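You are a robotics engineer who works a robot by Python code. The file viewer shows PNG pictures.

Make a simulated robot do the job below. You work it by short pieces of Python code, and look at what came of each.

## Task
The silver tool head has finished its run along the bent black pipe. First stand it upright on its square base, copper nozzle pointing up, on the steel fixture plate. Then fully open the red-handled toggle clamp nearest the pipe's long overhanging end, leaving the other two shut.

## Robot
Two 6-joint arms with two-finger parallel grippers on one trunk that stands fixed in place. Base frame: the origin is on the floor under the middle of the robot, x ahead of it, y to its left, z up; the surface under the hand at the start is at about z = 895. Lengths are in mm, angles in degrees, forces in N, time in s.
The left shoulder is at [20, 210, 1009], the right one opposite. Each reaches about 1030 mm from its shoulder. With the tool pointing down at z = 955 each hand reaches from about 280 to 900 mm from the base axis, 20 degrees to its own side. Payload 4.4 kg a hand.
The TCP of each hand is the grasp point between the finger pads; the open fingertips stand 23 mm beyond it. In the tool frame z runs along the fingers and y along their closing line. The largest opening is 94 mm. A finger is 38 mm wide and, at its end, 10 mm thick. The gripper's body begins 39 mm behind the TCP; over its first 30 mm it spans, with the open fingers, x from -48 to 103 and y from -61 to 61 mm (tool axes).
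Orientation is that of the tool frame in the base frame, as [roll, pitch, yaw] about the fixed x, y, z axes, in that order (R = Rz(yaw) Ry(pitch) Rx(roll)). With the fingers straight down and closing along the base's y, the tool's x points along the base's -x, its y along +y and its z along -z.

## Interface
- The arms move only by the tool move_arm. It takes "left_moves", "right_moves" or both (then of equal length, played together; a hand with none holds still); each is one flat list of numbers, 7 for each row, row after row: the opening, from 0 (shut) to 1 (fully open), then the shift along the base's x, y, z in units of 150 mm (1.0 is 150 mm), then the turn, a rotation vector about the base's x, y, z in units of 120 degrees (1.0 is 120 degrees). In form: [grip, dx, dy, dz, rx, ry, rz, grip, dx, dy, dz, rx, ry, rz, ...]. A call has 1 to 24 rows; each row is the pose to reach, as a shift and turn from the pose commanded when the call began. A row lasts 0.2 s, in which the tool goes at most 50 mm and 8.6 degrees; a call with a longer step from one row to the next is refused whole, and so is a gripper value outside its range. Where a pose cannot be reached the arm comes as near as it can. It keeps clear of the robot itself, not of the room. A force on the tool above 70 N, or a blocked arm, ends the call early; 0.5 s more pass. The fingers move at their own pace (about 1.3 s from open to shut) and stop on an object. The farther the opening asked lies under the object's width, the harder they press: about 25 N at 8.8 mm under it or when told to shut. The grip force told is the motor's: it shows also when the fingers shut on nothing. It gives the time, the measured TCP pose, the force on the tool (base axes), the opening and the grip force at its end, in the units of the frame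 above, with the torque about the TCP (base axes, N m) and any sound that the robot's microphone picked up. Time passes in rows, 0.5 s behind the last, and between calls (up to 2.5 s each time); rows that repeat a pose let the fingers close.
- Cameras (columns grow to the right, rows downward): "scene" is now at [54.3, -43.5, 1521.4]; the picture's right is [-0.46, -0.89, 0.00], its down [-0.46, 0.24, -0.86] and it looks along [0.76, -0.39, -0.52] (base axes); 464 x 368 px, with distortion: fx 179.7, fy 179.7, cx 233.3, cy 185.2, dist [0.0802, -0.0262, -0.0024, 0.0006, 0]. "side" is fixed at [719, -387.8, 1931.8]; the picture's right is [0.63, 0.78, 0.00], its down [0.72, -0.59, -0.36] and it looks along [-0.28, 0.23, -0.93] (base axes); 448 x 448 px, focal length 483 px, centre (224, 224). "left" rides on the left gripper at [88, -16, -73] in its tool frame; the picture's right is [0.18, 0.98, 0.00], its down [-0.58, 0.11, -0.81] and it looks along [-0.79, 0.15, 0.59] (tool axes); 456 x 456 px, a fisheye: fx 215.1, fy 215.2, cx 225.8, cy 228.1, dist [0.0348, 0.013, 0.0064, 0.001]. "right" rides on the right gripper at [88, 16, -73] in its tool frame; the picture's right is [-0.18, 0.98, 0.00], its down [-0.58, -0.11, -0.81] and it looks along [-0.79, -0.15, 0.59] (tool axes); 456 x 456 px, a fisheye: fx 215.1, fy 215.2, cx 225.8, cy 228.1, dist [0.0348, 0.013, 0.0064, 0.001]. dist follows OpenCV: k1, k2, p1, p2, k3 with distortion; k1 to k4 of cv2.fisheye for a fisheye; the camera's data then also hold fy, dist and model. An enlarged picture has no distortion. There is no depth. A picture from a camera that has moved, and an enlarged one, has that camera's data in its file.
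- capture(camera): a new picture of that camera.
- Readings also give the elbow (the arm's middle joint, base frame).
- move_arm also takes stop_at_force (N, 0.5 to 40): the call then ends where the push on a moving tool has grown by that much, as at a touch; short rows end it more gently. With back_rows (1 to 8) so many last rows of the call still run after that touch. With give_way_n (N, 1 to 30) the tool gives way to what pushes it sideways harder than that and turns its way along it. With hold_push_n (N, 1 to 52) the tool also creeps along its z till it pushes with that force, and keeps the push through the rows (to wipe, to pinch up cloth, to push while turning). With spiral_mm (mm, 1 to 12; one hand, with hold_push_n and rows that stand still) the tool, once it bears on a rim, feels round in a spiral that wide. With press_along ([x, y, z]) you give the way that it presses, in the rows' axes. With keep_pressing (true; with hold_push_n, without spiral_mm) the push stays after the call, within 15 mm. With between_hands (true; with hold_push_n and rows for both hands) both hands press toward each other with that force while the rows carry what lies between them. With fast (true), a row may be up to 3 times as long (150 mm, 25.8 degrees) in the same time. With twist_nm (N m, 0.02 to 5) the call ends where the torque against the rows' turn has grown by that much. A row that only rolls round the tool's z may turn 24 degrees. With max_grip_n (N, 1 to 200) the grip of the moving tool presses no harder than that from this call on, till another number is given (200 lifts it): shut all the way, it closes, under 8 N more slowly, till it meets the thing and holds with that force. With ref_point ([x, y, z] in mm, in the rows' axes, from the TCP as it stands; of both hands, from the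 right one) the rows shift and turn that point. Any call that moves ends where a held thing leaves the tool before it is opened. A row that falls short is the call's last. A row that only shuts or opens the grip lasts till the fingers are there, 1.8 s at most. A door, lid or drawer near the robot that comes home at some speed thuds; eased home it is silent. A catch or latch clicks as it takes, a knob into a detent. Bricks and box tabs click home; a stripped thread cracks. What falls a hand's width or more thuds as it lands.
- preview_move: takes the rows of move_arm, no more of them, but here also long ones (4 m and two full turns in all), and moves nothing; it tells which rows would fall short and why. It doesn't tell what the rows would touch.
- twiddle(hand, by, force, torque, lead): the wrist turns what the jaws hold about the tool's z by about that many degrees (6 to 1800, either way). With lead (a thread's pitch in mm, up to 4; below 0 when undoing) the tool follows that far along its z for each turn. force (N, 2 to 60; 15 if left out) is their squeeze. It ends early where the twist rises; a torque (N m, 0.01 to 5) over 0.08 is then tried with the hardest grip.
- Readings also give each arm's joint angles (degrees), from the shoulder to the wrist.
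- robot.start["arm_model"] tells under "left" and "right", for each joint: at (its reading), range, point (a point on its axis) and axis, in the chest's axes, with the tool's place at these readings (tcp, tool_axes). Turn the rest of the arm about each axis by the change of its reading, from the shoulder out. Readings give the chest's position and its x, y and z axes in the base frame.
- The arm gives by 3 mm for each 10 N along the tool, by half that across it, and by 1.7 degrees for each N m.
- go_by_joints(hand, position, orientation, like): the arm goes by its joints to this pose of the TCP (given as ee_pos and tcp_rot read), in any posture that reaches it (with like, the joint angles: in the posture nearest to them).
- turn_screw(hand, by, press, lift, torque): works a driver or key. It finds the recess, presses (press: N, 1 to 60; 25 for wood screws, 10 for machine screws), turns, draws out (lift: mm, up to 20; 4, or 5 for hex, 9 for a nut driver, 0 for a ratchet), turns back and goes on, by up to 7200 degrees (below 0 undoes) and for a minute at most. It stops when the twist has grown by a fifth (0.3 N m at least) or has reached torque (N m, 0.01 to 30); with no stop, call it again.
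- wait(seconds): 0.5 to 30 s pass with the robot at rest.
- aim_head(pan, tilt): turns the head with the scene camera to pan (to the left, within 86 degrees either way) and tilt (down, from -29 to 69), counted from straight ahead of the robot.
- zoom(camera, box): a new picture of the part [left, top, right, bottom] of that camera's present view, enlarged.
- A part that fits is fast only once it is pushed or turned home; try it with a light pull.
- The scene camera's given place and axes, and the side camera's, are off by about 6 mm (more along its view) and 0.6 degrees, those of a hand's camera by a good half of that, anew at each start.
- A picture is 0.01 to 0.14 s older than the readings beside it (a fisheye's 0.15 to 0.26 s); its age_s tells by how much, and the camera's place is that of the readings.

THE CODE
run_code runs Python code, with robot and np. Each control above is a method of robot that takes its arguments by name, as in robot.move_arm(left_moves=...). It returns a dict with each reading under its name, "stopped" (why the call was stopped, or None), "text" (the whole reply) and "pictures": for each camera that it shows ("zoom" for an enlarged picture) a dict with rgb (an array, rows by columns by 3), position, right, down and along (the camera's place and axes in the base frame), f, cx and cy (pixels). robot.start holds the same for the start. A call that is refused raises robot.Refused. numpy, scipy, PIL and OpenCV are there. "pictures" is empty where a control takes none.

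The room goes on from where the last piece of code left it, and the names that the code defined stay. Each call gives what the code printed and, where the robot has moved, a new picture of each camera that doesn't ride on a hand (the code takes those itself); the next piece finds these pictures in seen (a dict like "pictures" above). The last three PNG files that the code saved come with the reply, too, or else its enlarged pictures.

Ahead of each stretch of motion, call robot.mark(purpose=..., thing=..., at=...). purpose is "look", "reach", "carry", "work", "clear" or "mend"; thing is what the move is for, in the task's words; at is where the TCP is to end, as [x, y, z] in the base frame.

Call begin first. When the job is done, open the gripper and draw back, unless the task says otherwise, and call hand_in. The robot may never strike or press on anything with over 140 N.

Request:
begin()

```text
The code runs in /workdir/runs/start0.
time: 0.0
left_ee_pos: [516.1, 121.8, 1290.3]
left_tcp_rot: [180.0, 0.0, 168.7]
left_force: [-0.6, 0.5, -0.3]
left_wrist_torque: [-0.01, 0.02, 0.02]
left_gripper_width: 93.7
left_finger_force: 0.0
left_joint angles: [-32.8, 16.6, 0.0, 88.2, -16.8, 86.5, 24.4]
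left_elbow: [162.5, 269.1, 1451.2]
right_ee_pos: [552.4, -338.2, 1303.0]
right_tcp_rot: [-179.9, 0.0, 168.8]
right_force: [0.7, -0.3, -0.2]
right_wrist_torque: [-0.01, 0.03, 0.0]
right_gripper_width: 94.1
right_finger_force: 0.1
right_joint angles: [-11.5, 14.4, 0.0, 78.8, -19.6, 90.9, 23.1]
right_elbow: [172.1, -330.6, 1433.9]
chest position: [0.4, 0.7, 1009.2]
chest axes: [[1.0, 0.0, 0.0], [0.0, 1.0, 0.0], [0.0, 0.0, 1.0]]
head pan, tilt: [-27.3, 31.2]
at 0 s; pictures: scene, side
```

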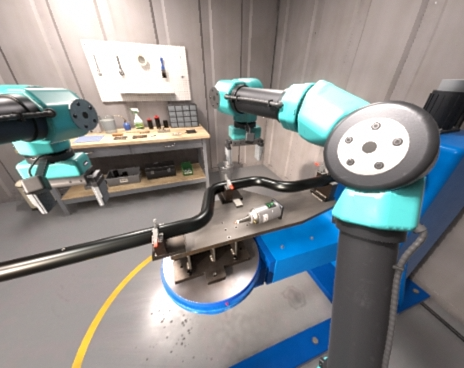

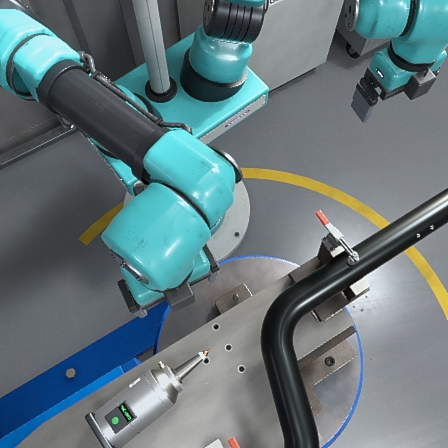

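```python
from PIL import Image
import numpy as np
print(robot.start.keys())
for k,v in robot.start['pictures'].items():
    print(k,{a:b for a,b in v.items() if a!='rgb'})
print(robot.start['arm_model'])
a=robot.zoom(camera='side',box=[70,320,220,448])
b=robot.zoom(camera='side',box=[280,190,400,310])
c=robot.zoom(camera='scene',box=[200,160,320,260])
print({x:y for x,y in a['pictures']['zoom'].items() if x!='rgb'}, a['pictures']['zoom']['rgb'].shape)
print(a['text'])
```

```text
dict_keys(['stopped', 'text', 'time', 'left_ee_pos', 'left_tcp_rot', 'left_force', 'left_wrist_torque', 'left_gripper_width', 'left_finger_force', 'left_joint angles', 'left_elbow', 'right_ee_pos', 'right_tcp_rot', 'right_force', 'right_wrist_torque', 'right_gripper_width', 'right_finger_force', 'right_joint angles', 'right_elbow', 'chest position', 'chest axes', 'head pan, tilt', 'pictures', 'arm_model'])
scene {'position': array([  54.3,  -43.5, 1521.4]), 'right': array([-0.459 , -0.8884,  0.    ]), 'down': array([-0.46  ,  0.2377, -0.8555]), 'along': array([ 0.7601, -0.3927, -0.5178]), 'f': 179.7, 'cx': 233.3, 'cy': 185.2, 'fy': 179.7, 'dist': array([ 0.0802, -0.0262, -0.0024,  0.0006,  0.    ]), 'model': 'radial', 'age_s': 0.055}
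right {'position': array([ 470.3, -304.8, 1376.8]), 'right': array([ 0.3716,  0.9284, -0.0013]), 'down': array([ 0.5488, -0.2185,  0.8069]), 'along': array([ 0.7488, -0.3006, -0.5907]), 'f': 215.1, 'cx': 225.8, 'cy': 228.1, 'fy': 215.2, 'dist': array([0.0348, 0.013 , 0.0064, 0.001 ]), 'model': 'fisheye', 'age_s': 0.198}
left {'position': array([ 427.6,  121.3, 1363.3]), 'right': array([1.010e-02, 9.999e-01, 2.000e-04]), 'down': array([ 0.5915, -0.0062,  0.8062]), 'along': array([ 0.8063, -0.008 , -0.5915]), 'f': 215.1, 'cx': 225.8, 'cy': 228.1, 'fy': 215.2, 'dist': array([0.0348, 0.013 , 0.0064, 0.001 ]), 'model': 'fisheye', 'age_s': 0.2}
side {'position': array([ 719. , -387.8, 1931.8]), 'right': array([0.6309, 0.7758, 0.    ]), 'down': array([ 0.7237, -0.5885, -0.3604]), 'along': array([-0.2796,  0.2274, -0.9328]), 'f': 482.9, 'cx': 224.0, 'cy': 224.0, 'age_s': 0.071}
{'left': {'at': [-32.84, 16.63, 0.0, 88.22, -16.76, 86.47, 24.35], 'range': [[-129.0, 129.0], [-84.0, 118.0], [0.0, 0.0], [2.0, 147.0], [-164.0, 164.0], [-115.0, 115.0], [-172.0, 172.0]], 'point': [[20.0, 148.4, -167.7], [20.0, 209.6, 0.0], [53.7, 235.3, 133.7], [165.5, 271.0, 442.0], [270.6, 210.5, 474.0], [516.2, 121.8, 458.6], [516.2, 121.8, 388.6]], 'axis': [[0.0, 0.3429, 0.9394], [0.5423, 0.7893, -0.2881], [0.0, 0.0, 0.0], [0.5423, 0.7893, -0.2881], [-0.8122, 0.5802, 0.0611], [0.5813, 0.8137, -0.0003], [-0.0002, 0.0006, 1.0]], 'slides': [False, False, False, False, False, False, False], 'tcp': [516.2, 121.7, 281.6], 'tool_axes': [[-0.981, 0.1941, -0.0003], [0.1941, 0.981, -0.0005], [0.0002, -0.0006, -1.0]]}, 'right': {'at': [-11.54, 14.4, 0.0, 78.8, -19.64, 90.91, 23.1], 'range': [[-129.0, 129.0], [-84.0, 118.0], [0.0, 0.0], [2.0, 147.0], [-164.0, 164.0], [-115.0, 115.0], [-172.0, 172.0]], 'point': [[20.0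, -148.4, -167.7], [20.0, -209.6, 0.0], [54.2, -249.7, 130.0], [172.9, -332.1, 426.6], [291.0, -321.2, 467.1], [552.1, -338.2, 471.2], [552.1, -338.2, 401.2]], 'axis': [[0.0, 0.3429, -0.9394], [-0.2001, 0.9204, 0.336], [0.0, 0.0, 0.0], [-0.2001, 0.9204, 0.336], [0.9783, 0.2068, 0.0161], [-0.2068, 0.9784, -0.0001], [0.0002, 0.0, -1.0]], 'slides': [False, False, False, False, False, False, False], 'tcp': [552.1, -338.2, 294.2], 'tool_axes': [[-0.9811, 0.1936, -0.0002], [0.1936, 0.9811, 0.0], [0.0002, 0.0, -1.0]]}}
{'position': array([ 719. , -387.8, 1931.8]), 'right': array([0.6309, 0.7758, 0.    ]), 'down': array([ 0.7237, -0.5885, -0.3604]), 'along': array([-0.2796,  0.2274, -0.9328]), 'f': 1442.2, 'cx': 459.9, 'cy': -221.0, 'age_s': 0.071} (448, 448, 3)
2.99 times; it has an f, cx and cy of its own
at 0 s; pictures: 002_zoom.png, 003_zoom.png, 004_zoom.png
```

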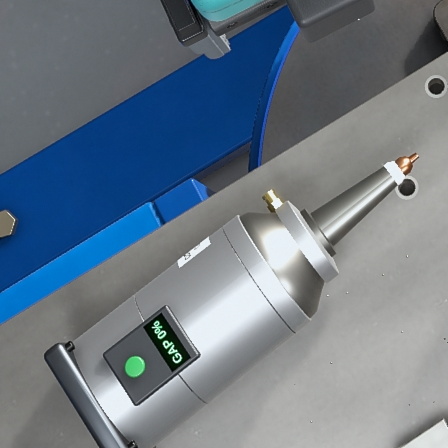

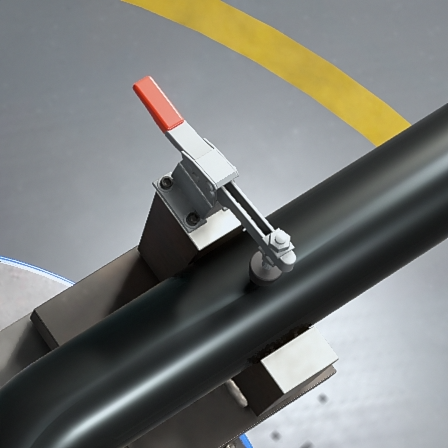

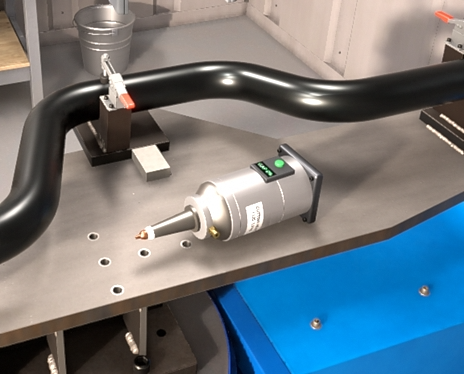

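```python
import cv2
def save(p,name,scale=2):
    im=Image.fromarray(p['rgb'].astype(np.uint8))
    im=im.resize((int(im.width*scale),int(im.height*scale)),Image.LANCZOS); im.save(name)
def cap(cam):
    return robot.capture(camera=cam)['pictures'][cam]
def zm(cam,box):
    return robot.zoom(camera=cam,box=box)['pictures']['zoom']
R0=cap('right');L0=cap('left');S0=cap('scene');D0=cap('side')
save(R0,'r.png');save(L0,'l.png');save(S0,'s.png',2.5)
```

```text
at 0 s; pictures: r.png, l.png, s.png
```

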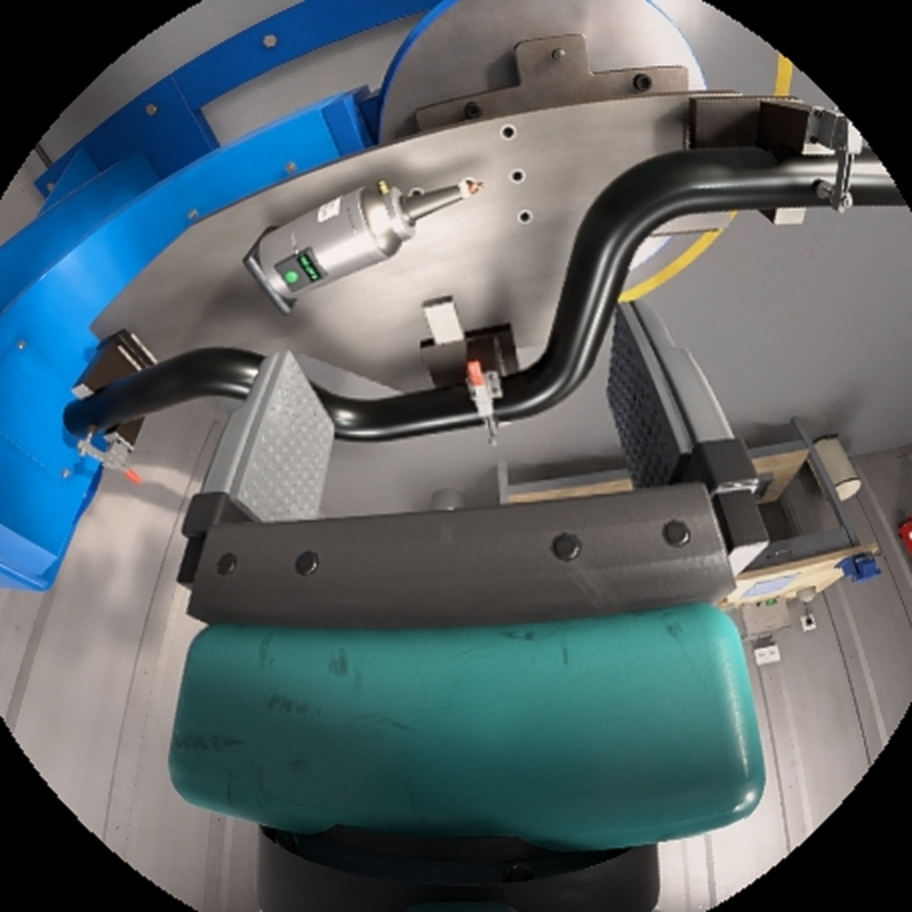

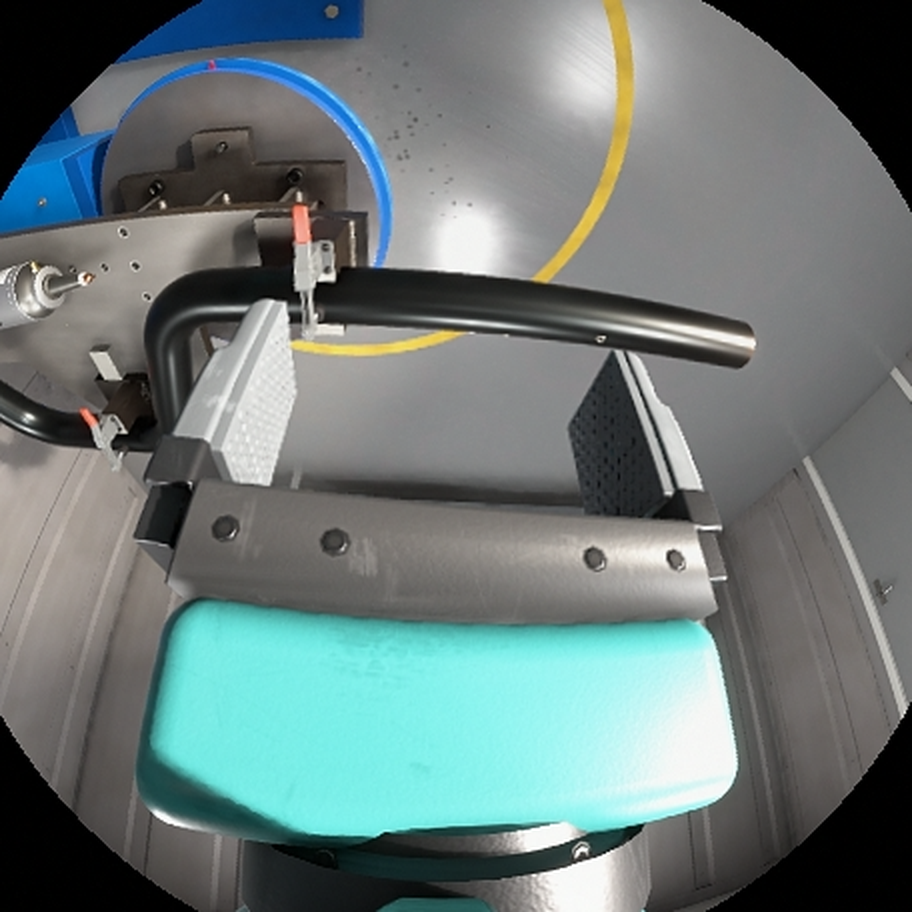

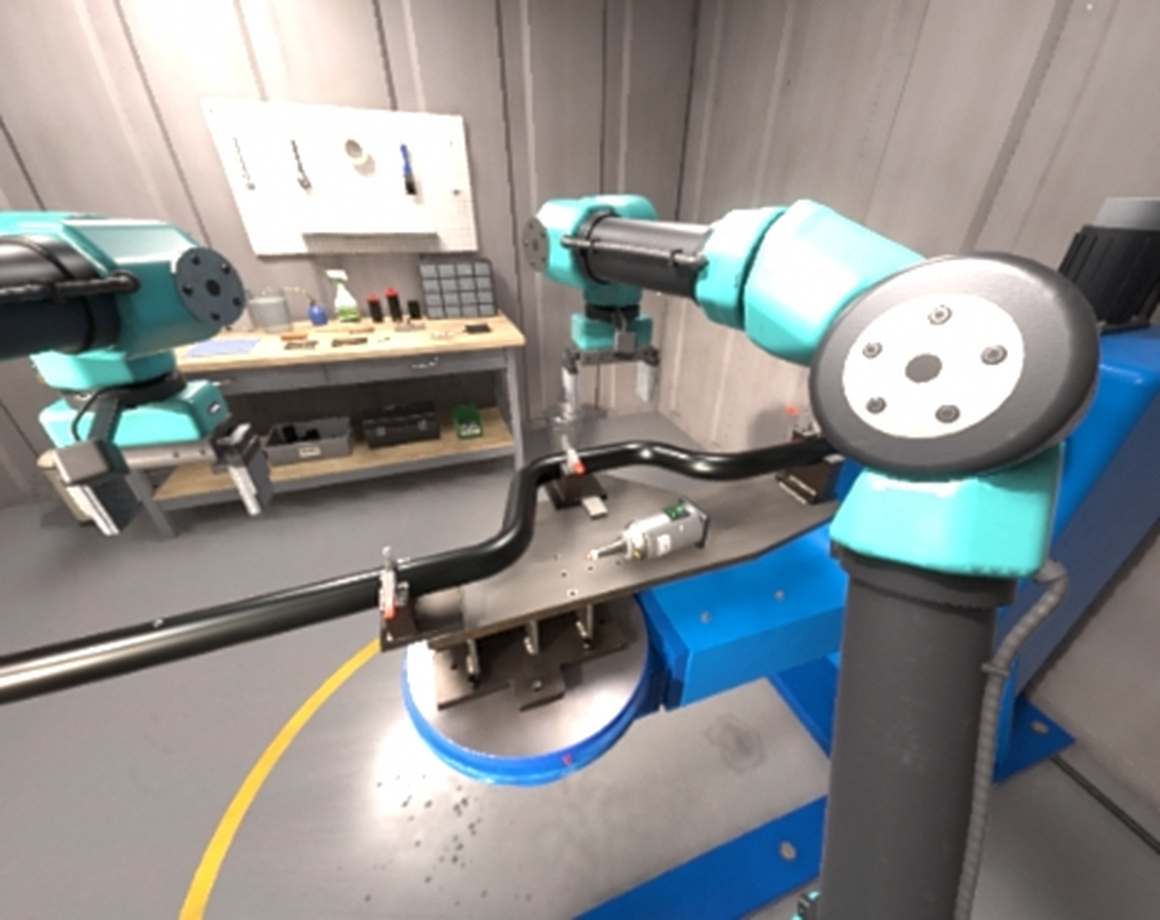

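```python
def ray(p,u,v):
    fy=p.get('fy',p['f'])
    x=(u-p['cx'])/p['f']; y=(v-p['cy'])/fy
    m=p.get('model')
    if m:
        K=np.array([[p['f'],0,p['cx']],[0,fy,p['cy']],[0,0,1]])
        pt=np.array([[[u,v]]],float)
        if m=='fisheye': x,y=cv2.fisheye.undistortPoints(pt,K,np.array(p['dist']))[0,0]
        else: x,y=cv2.undistortPoints(pt,K,np.array(p['dist']))[0,0]
    d=p['right']*x+p['down']*y+p['along']
    return np.array(p['position'],float),d/np.linalg.norm(d)
def proj(p,X):
    X=np.atleast_2d(np.array(X,float))-p['position']
    c=np.stack([X@p['right'],X@p['down'],X@p['along']],1)
    fy=p.get('fy',p['f']);m=p.get('model')
    K=np.array([[p['f'],0,p['cx']],[0,fy,p['cy']],[0,0,1]])
    if m=='fisheye': return cv2.fisheye.projectPoints(c[None],np.zeros(3),np.zeros(3),K,np.array(p['dist']))[0][0]
    if m: return cv2.projectPoints(c,np.zeros(3),np.zeros(3),K,np.array(p['dist']))[0][:,0]
    return np.stack([c[:,0]/c[:,2]*p['f']+p['cx'],c[:,1]/c[:,2]*fy+p['cy']],1)
def tri(*obs):
    A=np.zeros((3,3));b=np.zeros(3);rs=[]
    for p,u,v in obs:
        o,d=ray(p,u,v);M=np.eye(3)-np.outer(d,d);A+=M;b+=M@o;rs.append((o,M))
    X=np.linalg.solve(A,b)
    return X.round(1),[round(float(np.linalg.norm(M@(X-o))),1) for o,M in rs]
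def onz(p,u,v,z):
    o,d=ray(p,u,v);return (o+d*(z-o[2])/d[2]).round(1)
ZD=zm('side',[75,308,215,448]);ZS=zm('scene',[225,185,295,245]);ZR=zm('right',[110,50,260,200])
save(ZD,'a.png');save(ZS,'b.png');save(ZR,'c.png')
for z in (ZD,ZS,ZR): print({x:y for x,y in z.items() if x!='rgb'},z['rgb'].shape)
```

```text
{'position': array([ 719. , -387.8, 1931.8]), 'right': array([0.6309, 0.7758, 0.    ]), 'down': array([ 0.7237, -0.5885, -0.3604]), 'along': array([-0.2796,  0.2274, -0.9328]), 'f': 1545.2, 'cx': 476.8, 'cy': -268.8, 'age_s': 0.071} (448, 448, 3)
{'position': array([  54.3,  -43.5, 1521.4]), 'right': array([-0.459 , -0.8884,  0.    ]), 'down': array([-0.46  ,  0.2377, -0.8555]), 'along': array([ 0.7601, -0.3927, -0.5178]), 'f': 1126.2, 'cx': 66.4, 'cy': 1.4, 'age_s': 0.055} (374, 464, 3)
{'position': array([ 470.3, -304.8, 1376.8]), 'right': array([ 0.3716,  0.9284, -0.0013]), 'down': array([ 0.5488, -0.2185,  0.8069]), 'along': array([ 0.7488, -0.3006, -0.5907]), 'f': 445.4, 'cx': 350.4, 'cy': 514.7, 'age_s': 0.198} (456, 456, 3)
at 0 s; pictures: a.png, b.png, c.png
```

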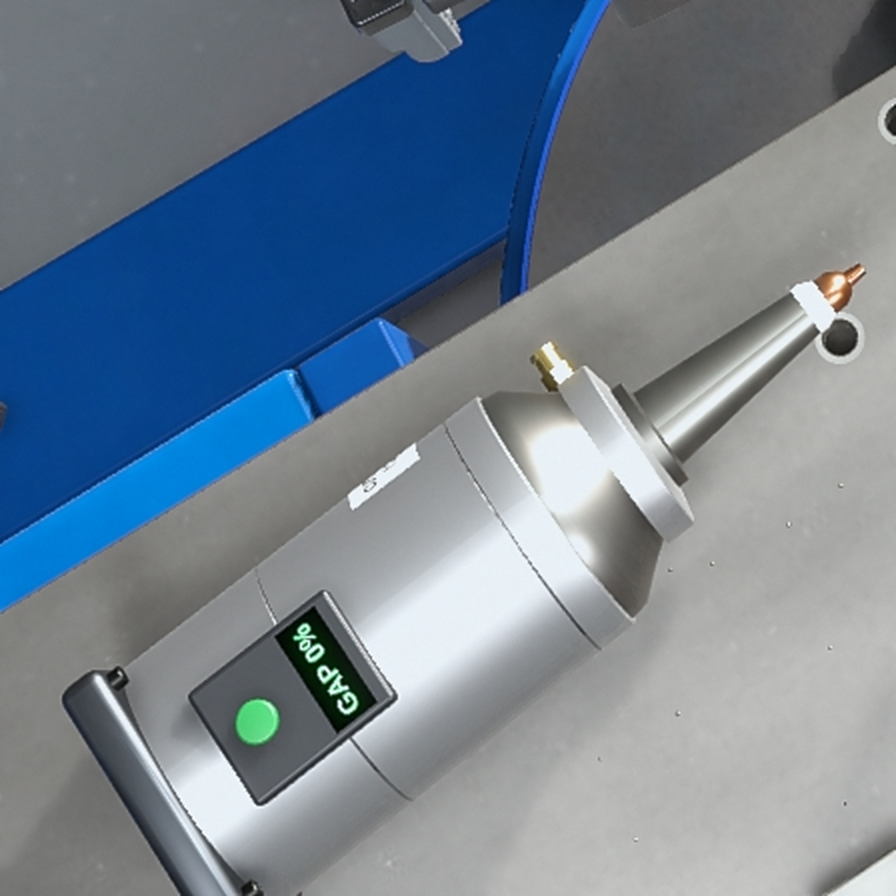

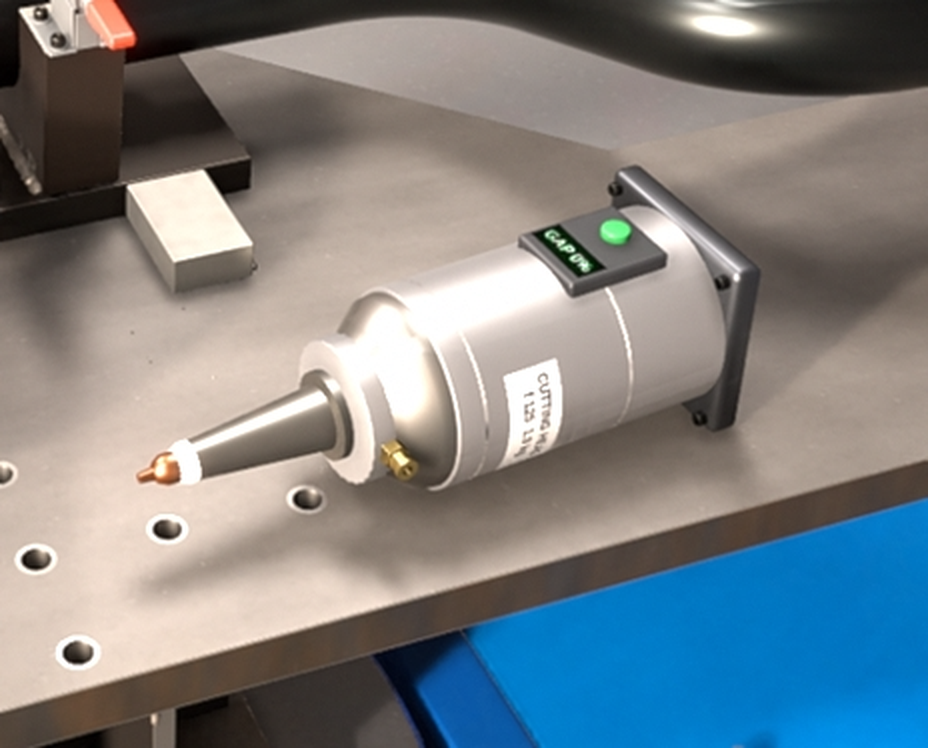

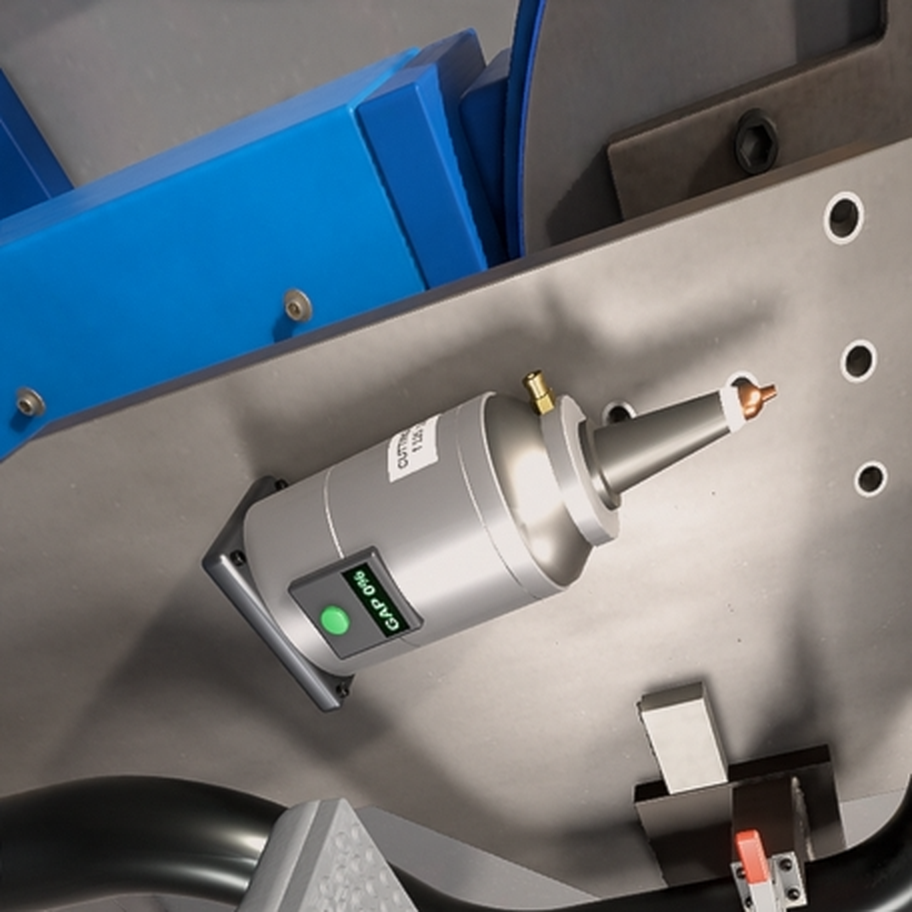

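```python
def T(*o): return tri(*[(p,u/2,v/2) for p,u,v in o])
pts={
'tip':T((ZD,863,269),(ZS,139,477),(ZR,776,390)),
'button':T((ZD,256,722),(ZS,615,230),(ZR,334,621)),
'brass':T((ZD,542,349),(ZS,408,469),(ZR,533,375)),
'pan1':T((ZD,326,590),(ZS,573,284),(ZR,375,548)),
'pan2':T((ZD,397,697),(ZS,519,235),(ZR,420,624)),
'pan3':T((ZD,260,805),(ZS,612,207),(ZR,340,659)),
'pan4':T((ZD,189,698),(ZS,667,254),(ZR,289,587)),
'screw near top':T((ZD,118,677),(ZS,722,283),(ZR,239,558)),
'screw far top':T((ZD,253,888),(ZS,614,188),(ZR,344,690)),
'screw near bot':T((ZS,699,418),(ZR,282,484)),
'basecorner near top':T((ZD,65,698),(ZS,760,266),(ZR,202,563)),
'basecorner far top':T((ZS,637,166),(ZR,324,712)),
'hole1':T((ZD,840,338),(ZS,166,528),(ZR,741,388)),
'hole2':T((ZS,36,558),(ZR,858,360)),
'hole3':T((ZS,77,652),(ZR,843,217)),
'hole4':T((ZS,305,498),(ZR,619,415)),
}
for k,v in pts.items():print(k,v)
z1=zm('scene',[255,203,280,228]);save(z1,'a.png')
z2=zm('right',[145,85,185,125]);save(z2,'b.png')
```

```text
tip (array([ 614.3, -334.2,  932.6]), [4.2, 1.3, 5.3])
button (array([ 610.4, -550.1,  976.3]), [5.2, 1.7, 4.1])
brass (array([ 571.2, -427.1,  931.9]), [4.7, 0.3, 4.8])
pan1 (array([ 592.5, -514.6,  972.7]), [4.7, 0.2, 4.7])
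pan2 (array([ 629. , -516. ,  972.5]), [4.2, 0.7, 3.7])
pan3 (array([ 628.5, -562.9,  971.8]), [4.8, 1.7, 4.1])
pan4 (array([ 592.1, -562.1,  971.5]), [5.2, 1.1, 4.1])
screw near top (array([ 574.2, -576.5,  965.3]), [5.4, 1.8, 4.2])
screw far top (array([ 645.1, -577.2,  966. ]), [5.6, 1.5, 4.9])
screw near bot (array([ 576.6, -576. ,  891.4]), [1.0, 1.0])
basecorner near top (array([ 569.4, -590.4,  971.1]), [4.8, 1.3, 3.5])
basecorner far top (array([ 658. , -597.9,  960.5]), [1.0, 1.0])
hole1 (array([ 622.1, -351.2,  891.3]), [4.5, 0.3, 4.7])
hole2 (array([ 630.4, -296.1,  894.1]), [3.0, 3.0])
hole3 (array([ 580.8, -289.8,  893.7]), [2.5, 2.5])
hole4 (array([ 611.2, -405.7,  892.4]), [1.9, 1.9])
at 0 s; pictures: a.png, b.png
```

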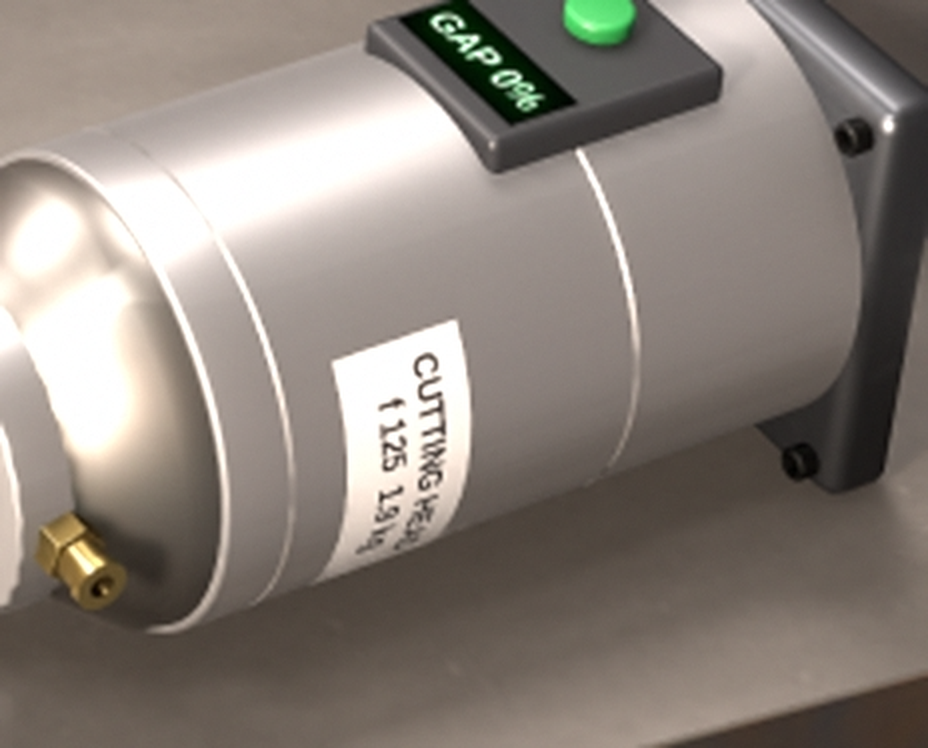

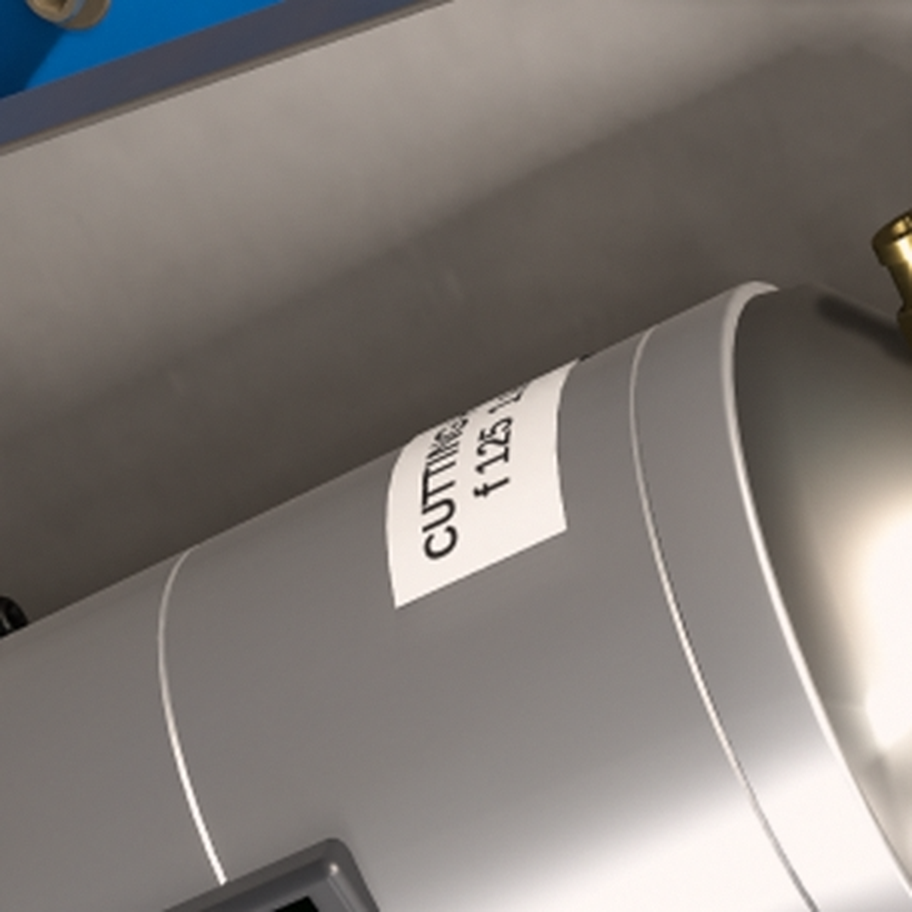

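```python
CD=zm('side',[300,200,375,275]);CS=zm('scene',[135,213,180,258]);CL=zm('left',[118,97,193,172])
save(CD,'a.png');save(CS,'b.png');save(CL,'c.png')
for z in (CD,CS,CL): print({x:y for x,y in z.items() if x!='rgb'},z['rgb'].shape)
```

```text
{'position': array([ 719. , -387.8, 1931.8]), 'right': array([0.6309, 0.7758, 0.    ]), 'down': array([ 0.7237, -0.5885, -0.3604]), 'along': array([-0.2796,  0.2274, -0.9328]), 'f': 2884.3, 'cx': -454.0, 'cy': 143.4, 'age_s': 0.071} (448, 448, 3)
{'position': array([  54.3,  -43.5, 1521.4]), 'right': array([-0.459 , -0.8884,  0.    ]), 'down': array([-0.46  ,  0.2377, -0.8555]), 'along': array([ 0.7601, -0.3927, -0.5178]), 'f': 1513.6, 'cx': 858.9, 'cy': -230.6, 'age_s': 0.055} (374, 464, 3)
{'position': array([ 427.6,  121.3, 1363.3]), 'right': array([1.010e-02, 9.999e-01, 2.000e-04]), 'down': array([ 0.5915, -0.0062,  0.8062]), 'along': array([ 0.8063, -0.008 , -0.5915]), 'f': 952.9, 'cx': 595.2, 'cy': 711.3, 'age_s': 0.2} (456, 456, 3)
at 0 s; pictures: a.png, b.png, c.png
```

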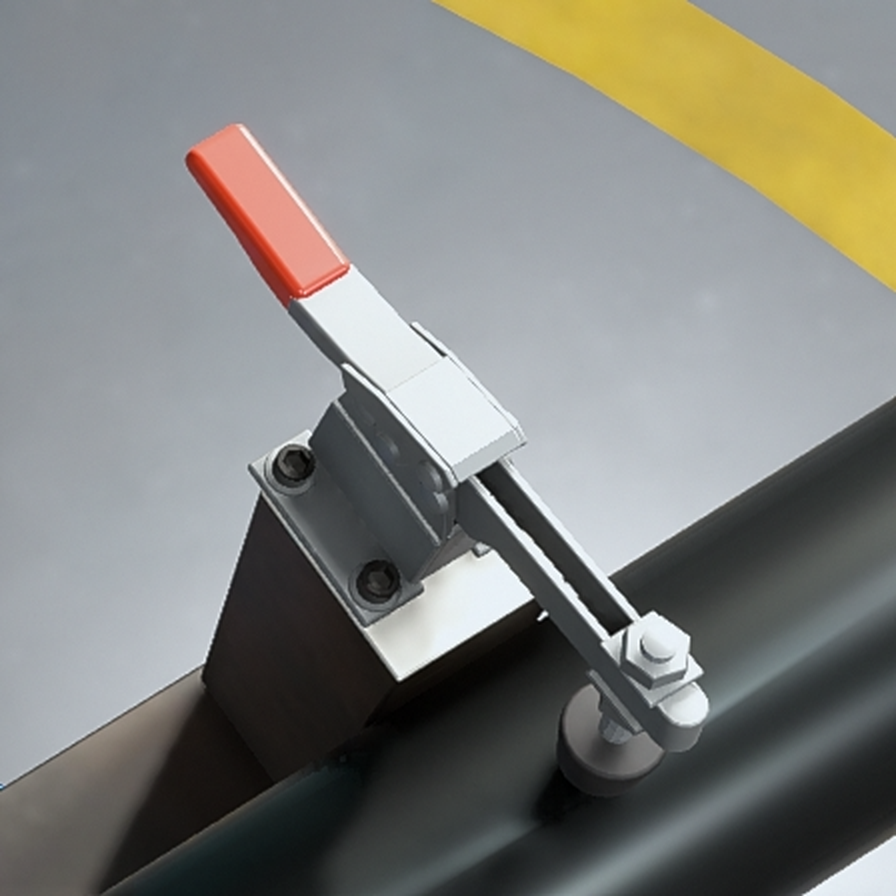

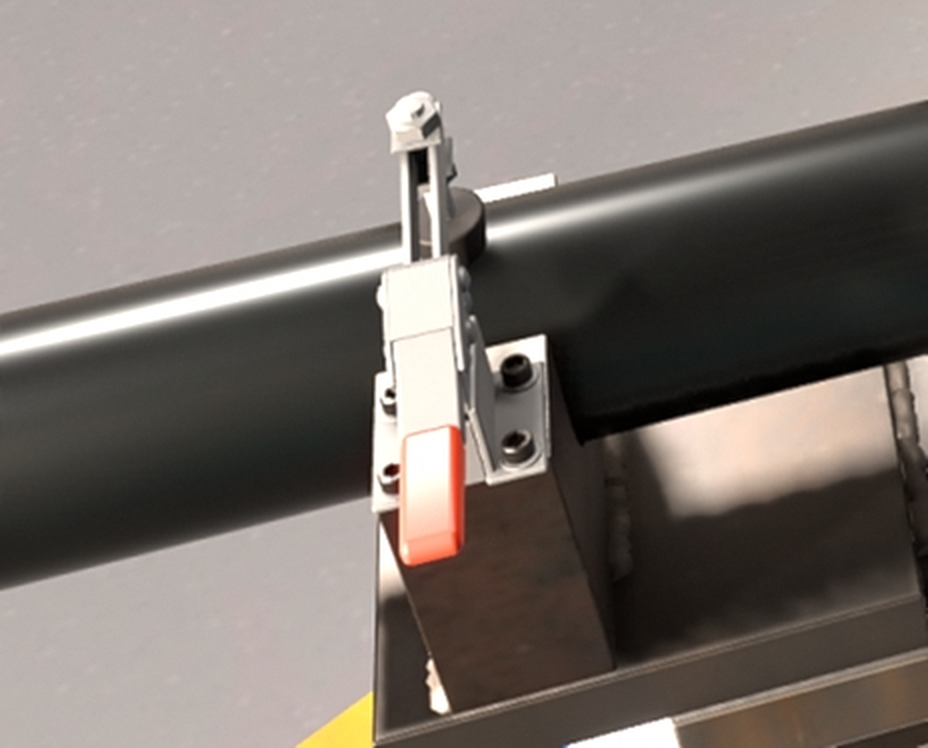

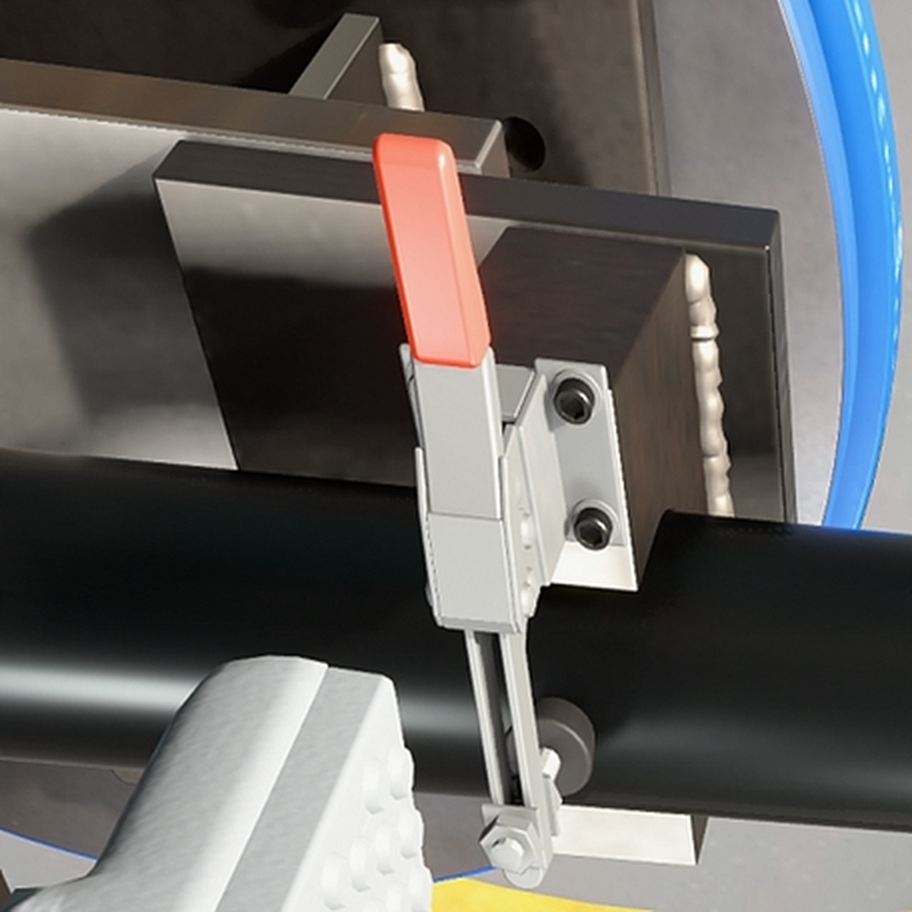

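```python
CR=zm('right',[385,35,450,110]);C3=zm('right',[30,200,80,250]);C3s=zm('scene',[305,152,340,187])
save(CR,'a.png');save(C3,'b.png');save(C3s,'c.png')
for z in (CR,C3,C3s): print({x:y for x,y in z.items() if x!='rgb'},z['rgb'].shape)
```

```text
{'position': array([ 470.3, -304.8, 1376.8]), 'right': array([ 0.3716,  0.9284, -0.0013]), 'down': array([ 0.5488, -0.2185,  0.8069]), 'along': array([ 0.7488, -0.3006, -0.5907]), 'f': 322.5, 'cx': -235.8, 'cy': 691.4, 'age_s': 0.198} (456, 456, 3)
{'position': array([ 470.3, -304.8, 1376.8]), 'right': array([ 0.3716,  0.9284, -0.0013]), 'down': array([ 0.5488, -0.2185,  0.8069]), 'along': array([ 0.7488, -0.3006, -0.5907]), 'f': 1071.7, 'cx': 1296.9, 'cy': 248.3, 'age_s': 0.198} (456, 456, 3)
{'position': array([  54.3,  -43.5, 1521.4]), 'right': array([-0.459 , -0.8884,  0.    ]), 'down': array([-0.46  ,  0.2377, -0.8555]), 'along': array([ 0.7601, -0.3927, -0.5178]), 'f': 1947.6, 'cx': -714.5, 'cy': 353.1, 'age_s': 0.055} (374, 464, 3)
at 0 s; pictures: a.png, b.png, c.png
```

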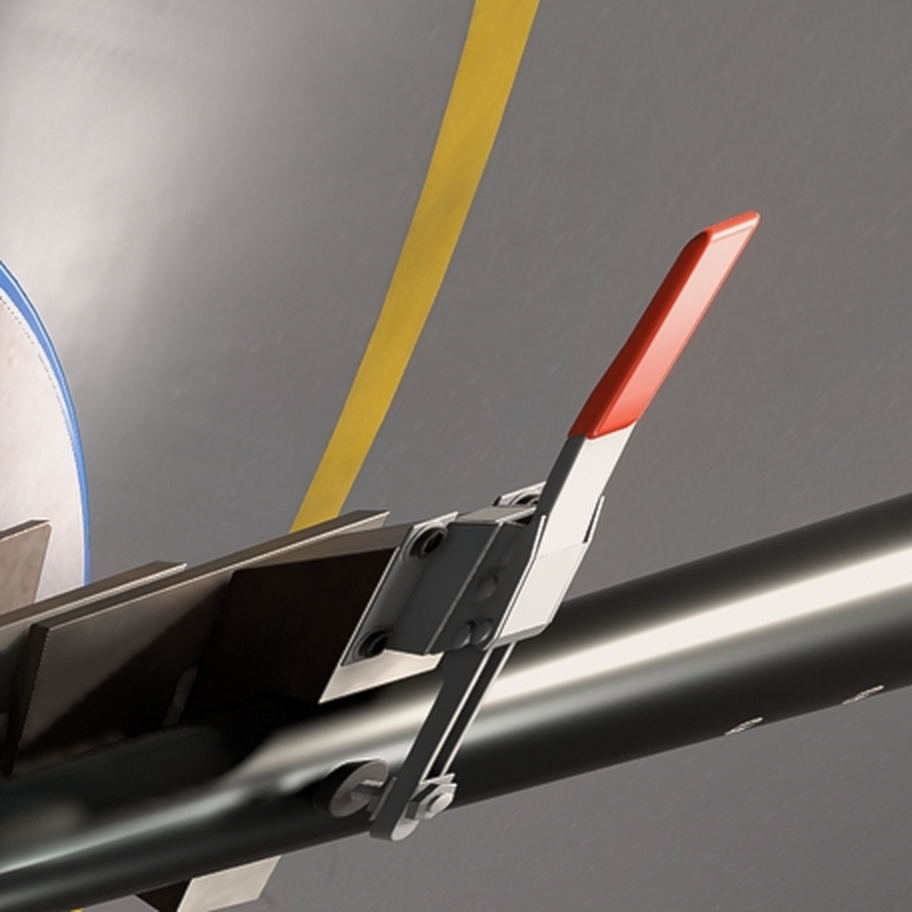

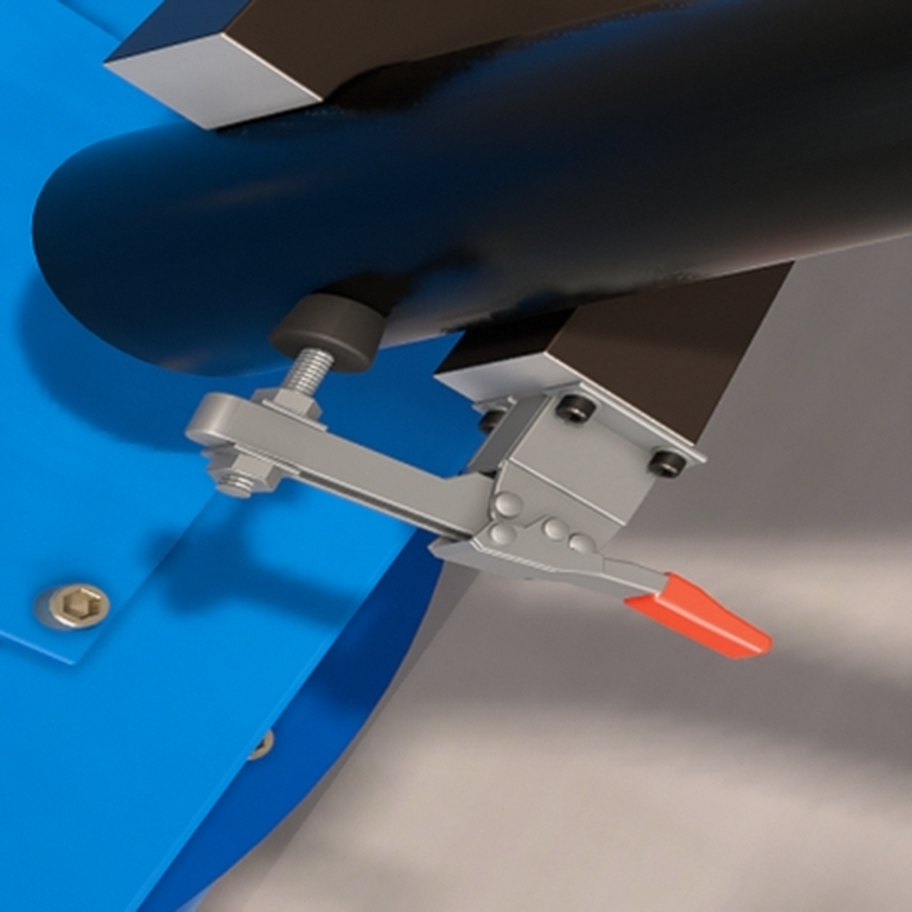

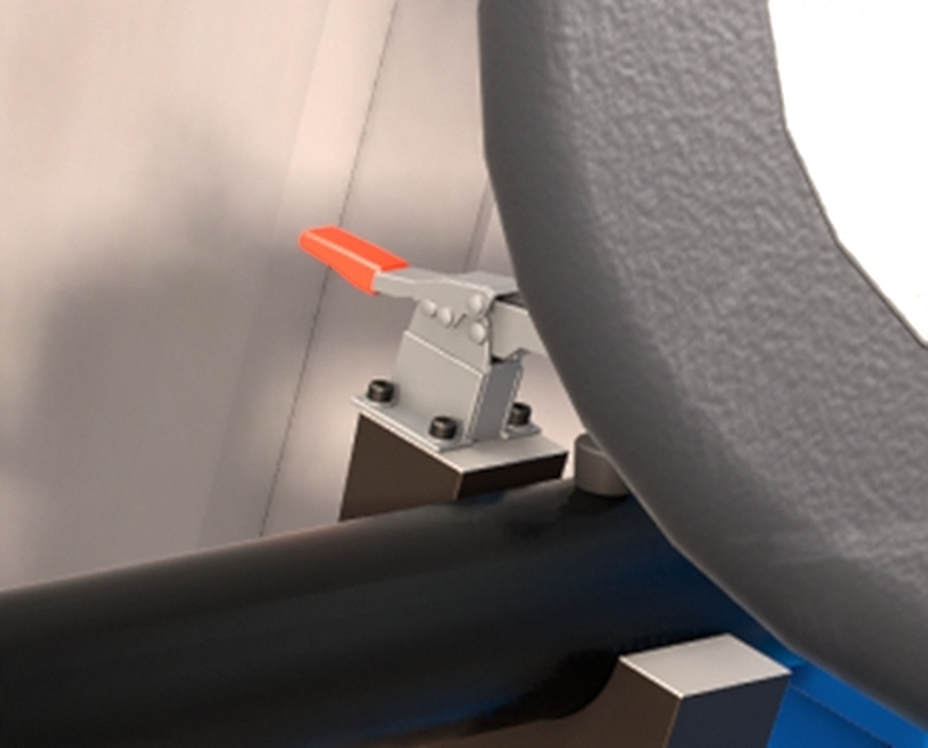

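```python
ZL=zm('left',[0,100,85,185]);save(ZL,'a.png')
FR=zm('right',[85,130,390,330]);save(FR,'b.png',2.5)
FL=zm('left',[65,130,370,330]);save(FL,'c.png',2.5)
from scipy.spatial.transform import Rotation as Rot
def Rm(rpy): return Rot.from_euler('xyz',rpy,degrees=True).as_matrix()
st=robot.start
for h,F in (('right',FR),('left',FL)):
    R=Rm(st[h+'_tcp_rot']);p=np.array(st[h+'_ee_pos'])
    for q in ([19,47,23],[-19,47,23],[19,-47,23],[-19,-47,23]):
        print(h,q,proj(F,p+R@q)*2.5)
```

```text
right [19, 47, 23] [[759.44582282 313.72731212]]
right [-19, 47, 23] [[736.69829392 469.71587152]]
right [19, -47, 23] [[248.56953577 395.85556005]]
right [-19, -47, 23] [[330.04351221 520.99275629]]
left [19, 47, 23] [[879.9552566  398.85248494]]
left [-19, 47, 23] [[796.53925433 524.11714848]]
left [19, -47, 23] [[366.24954044 315.82301663]]
left [-19, -47, 23] [[387.78813994 472.43609717]]
at 0 s; pictures: a.png, b.png, c.png
```

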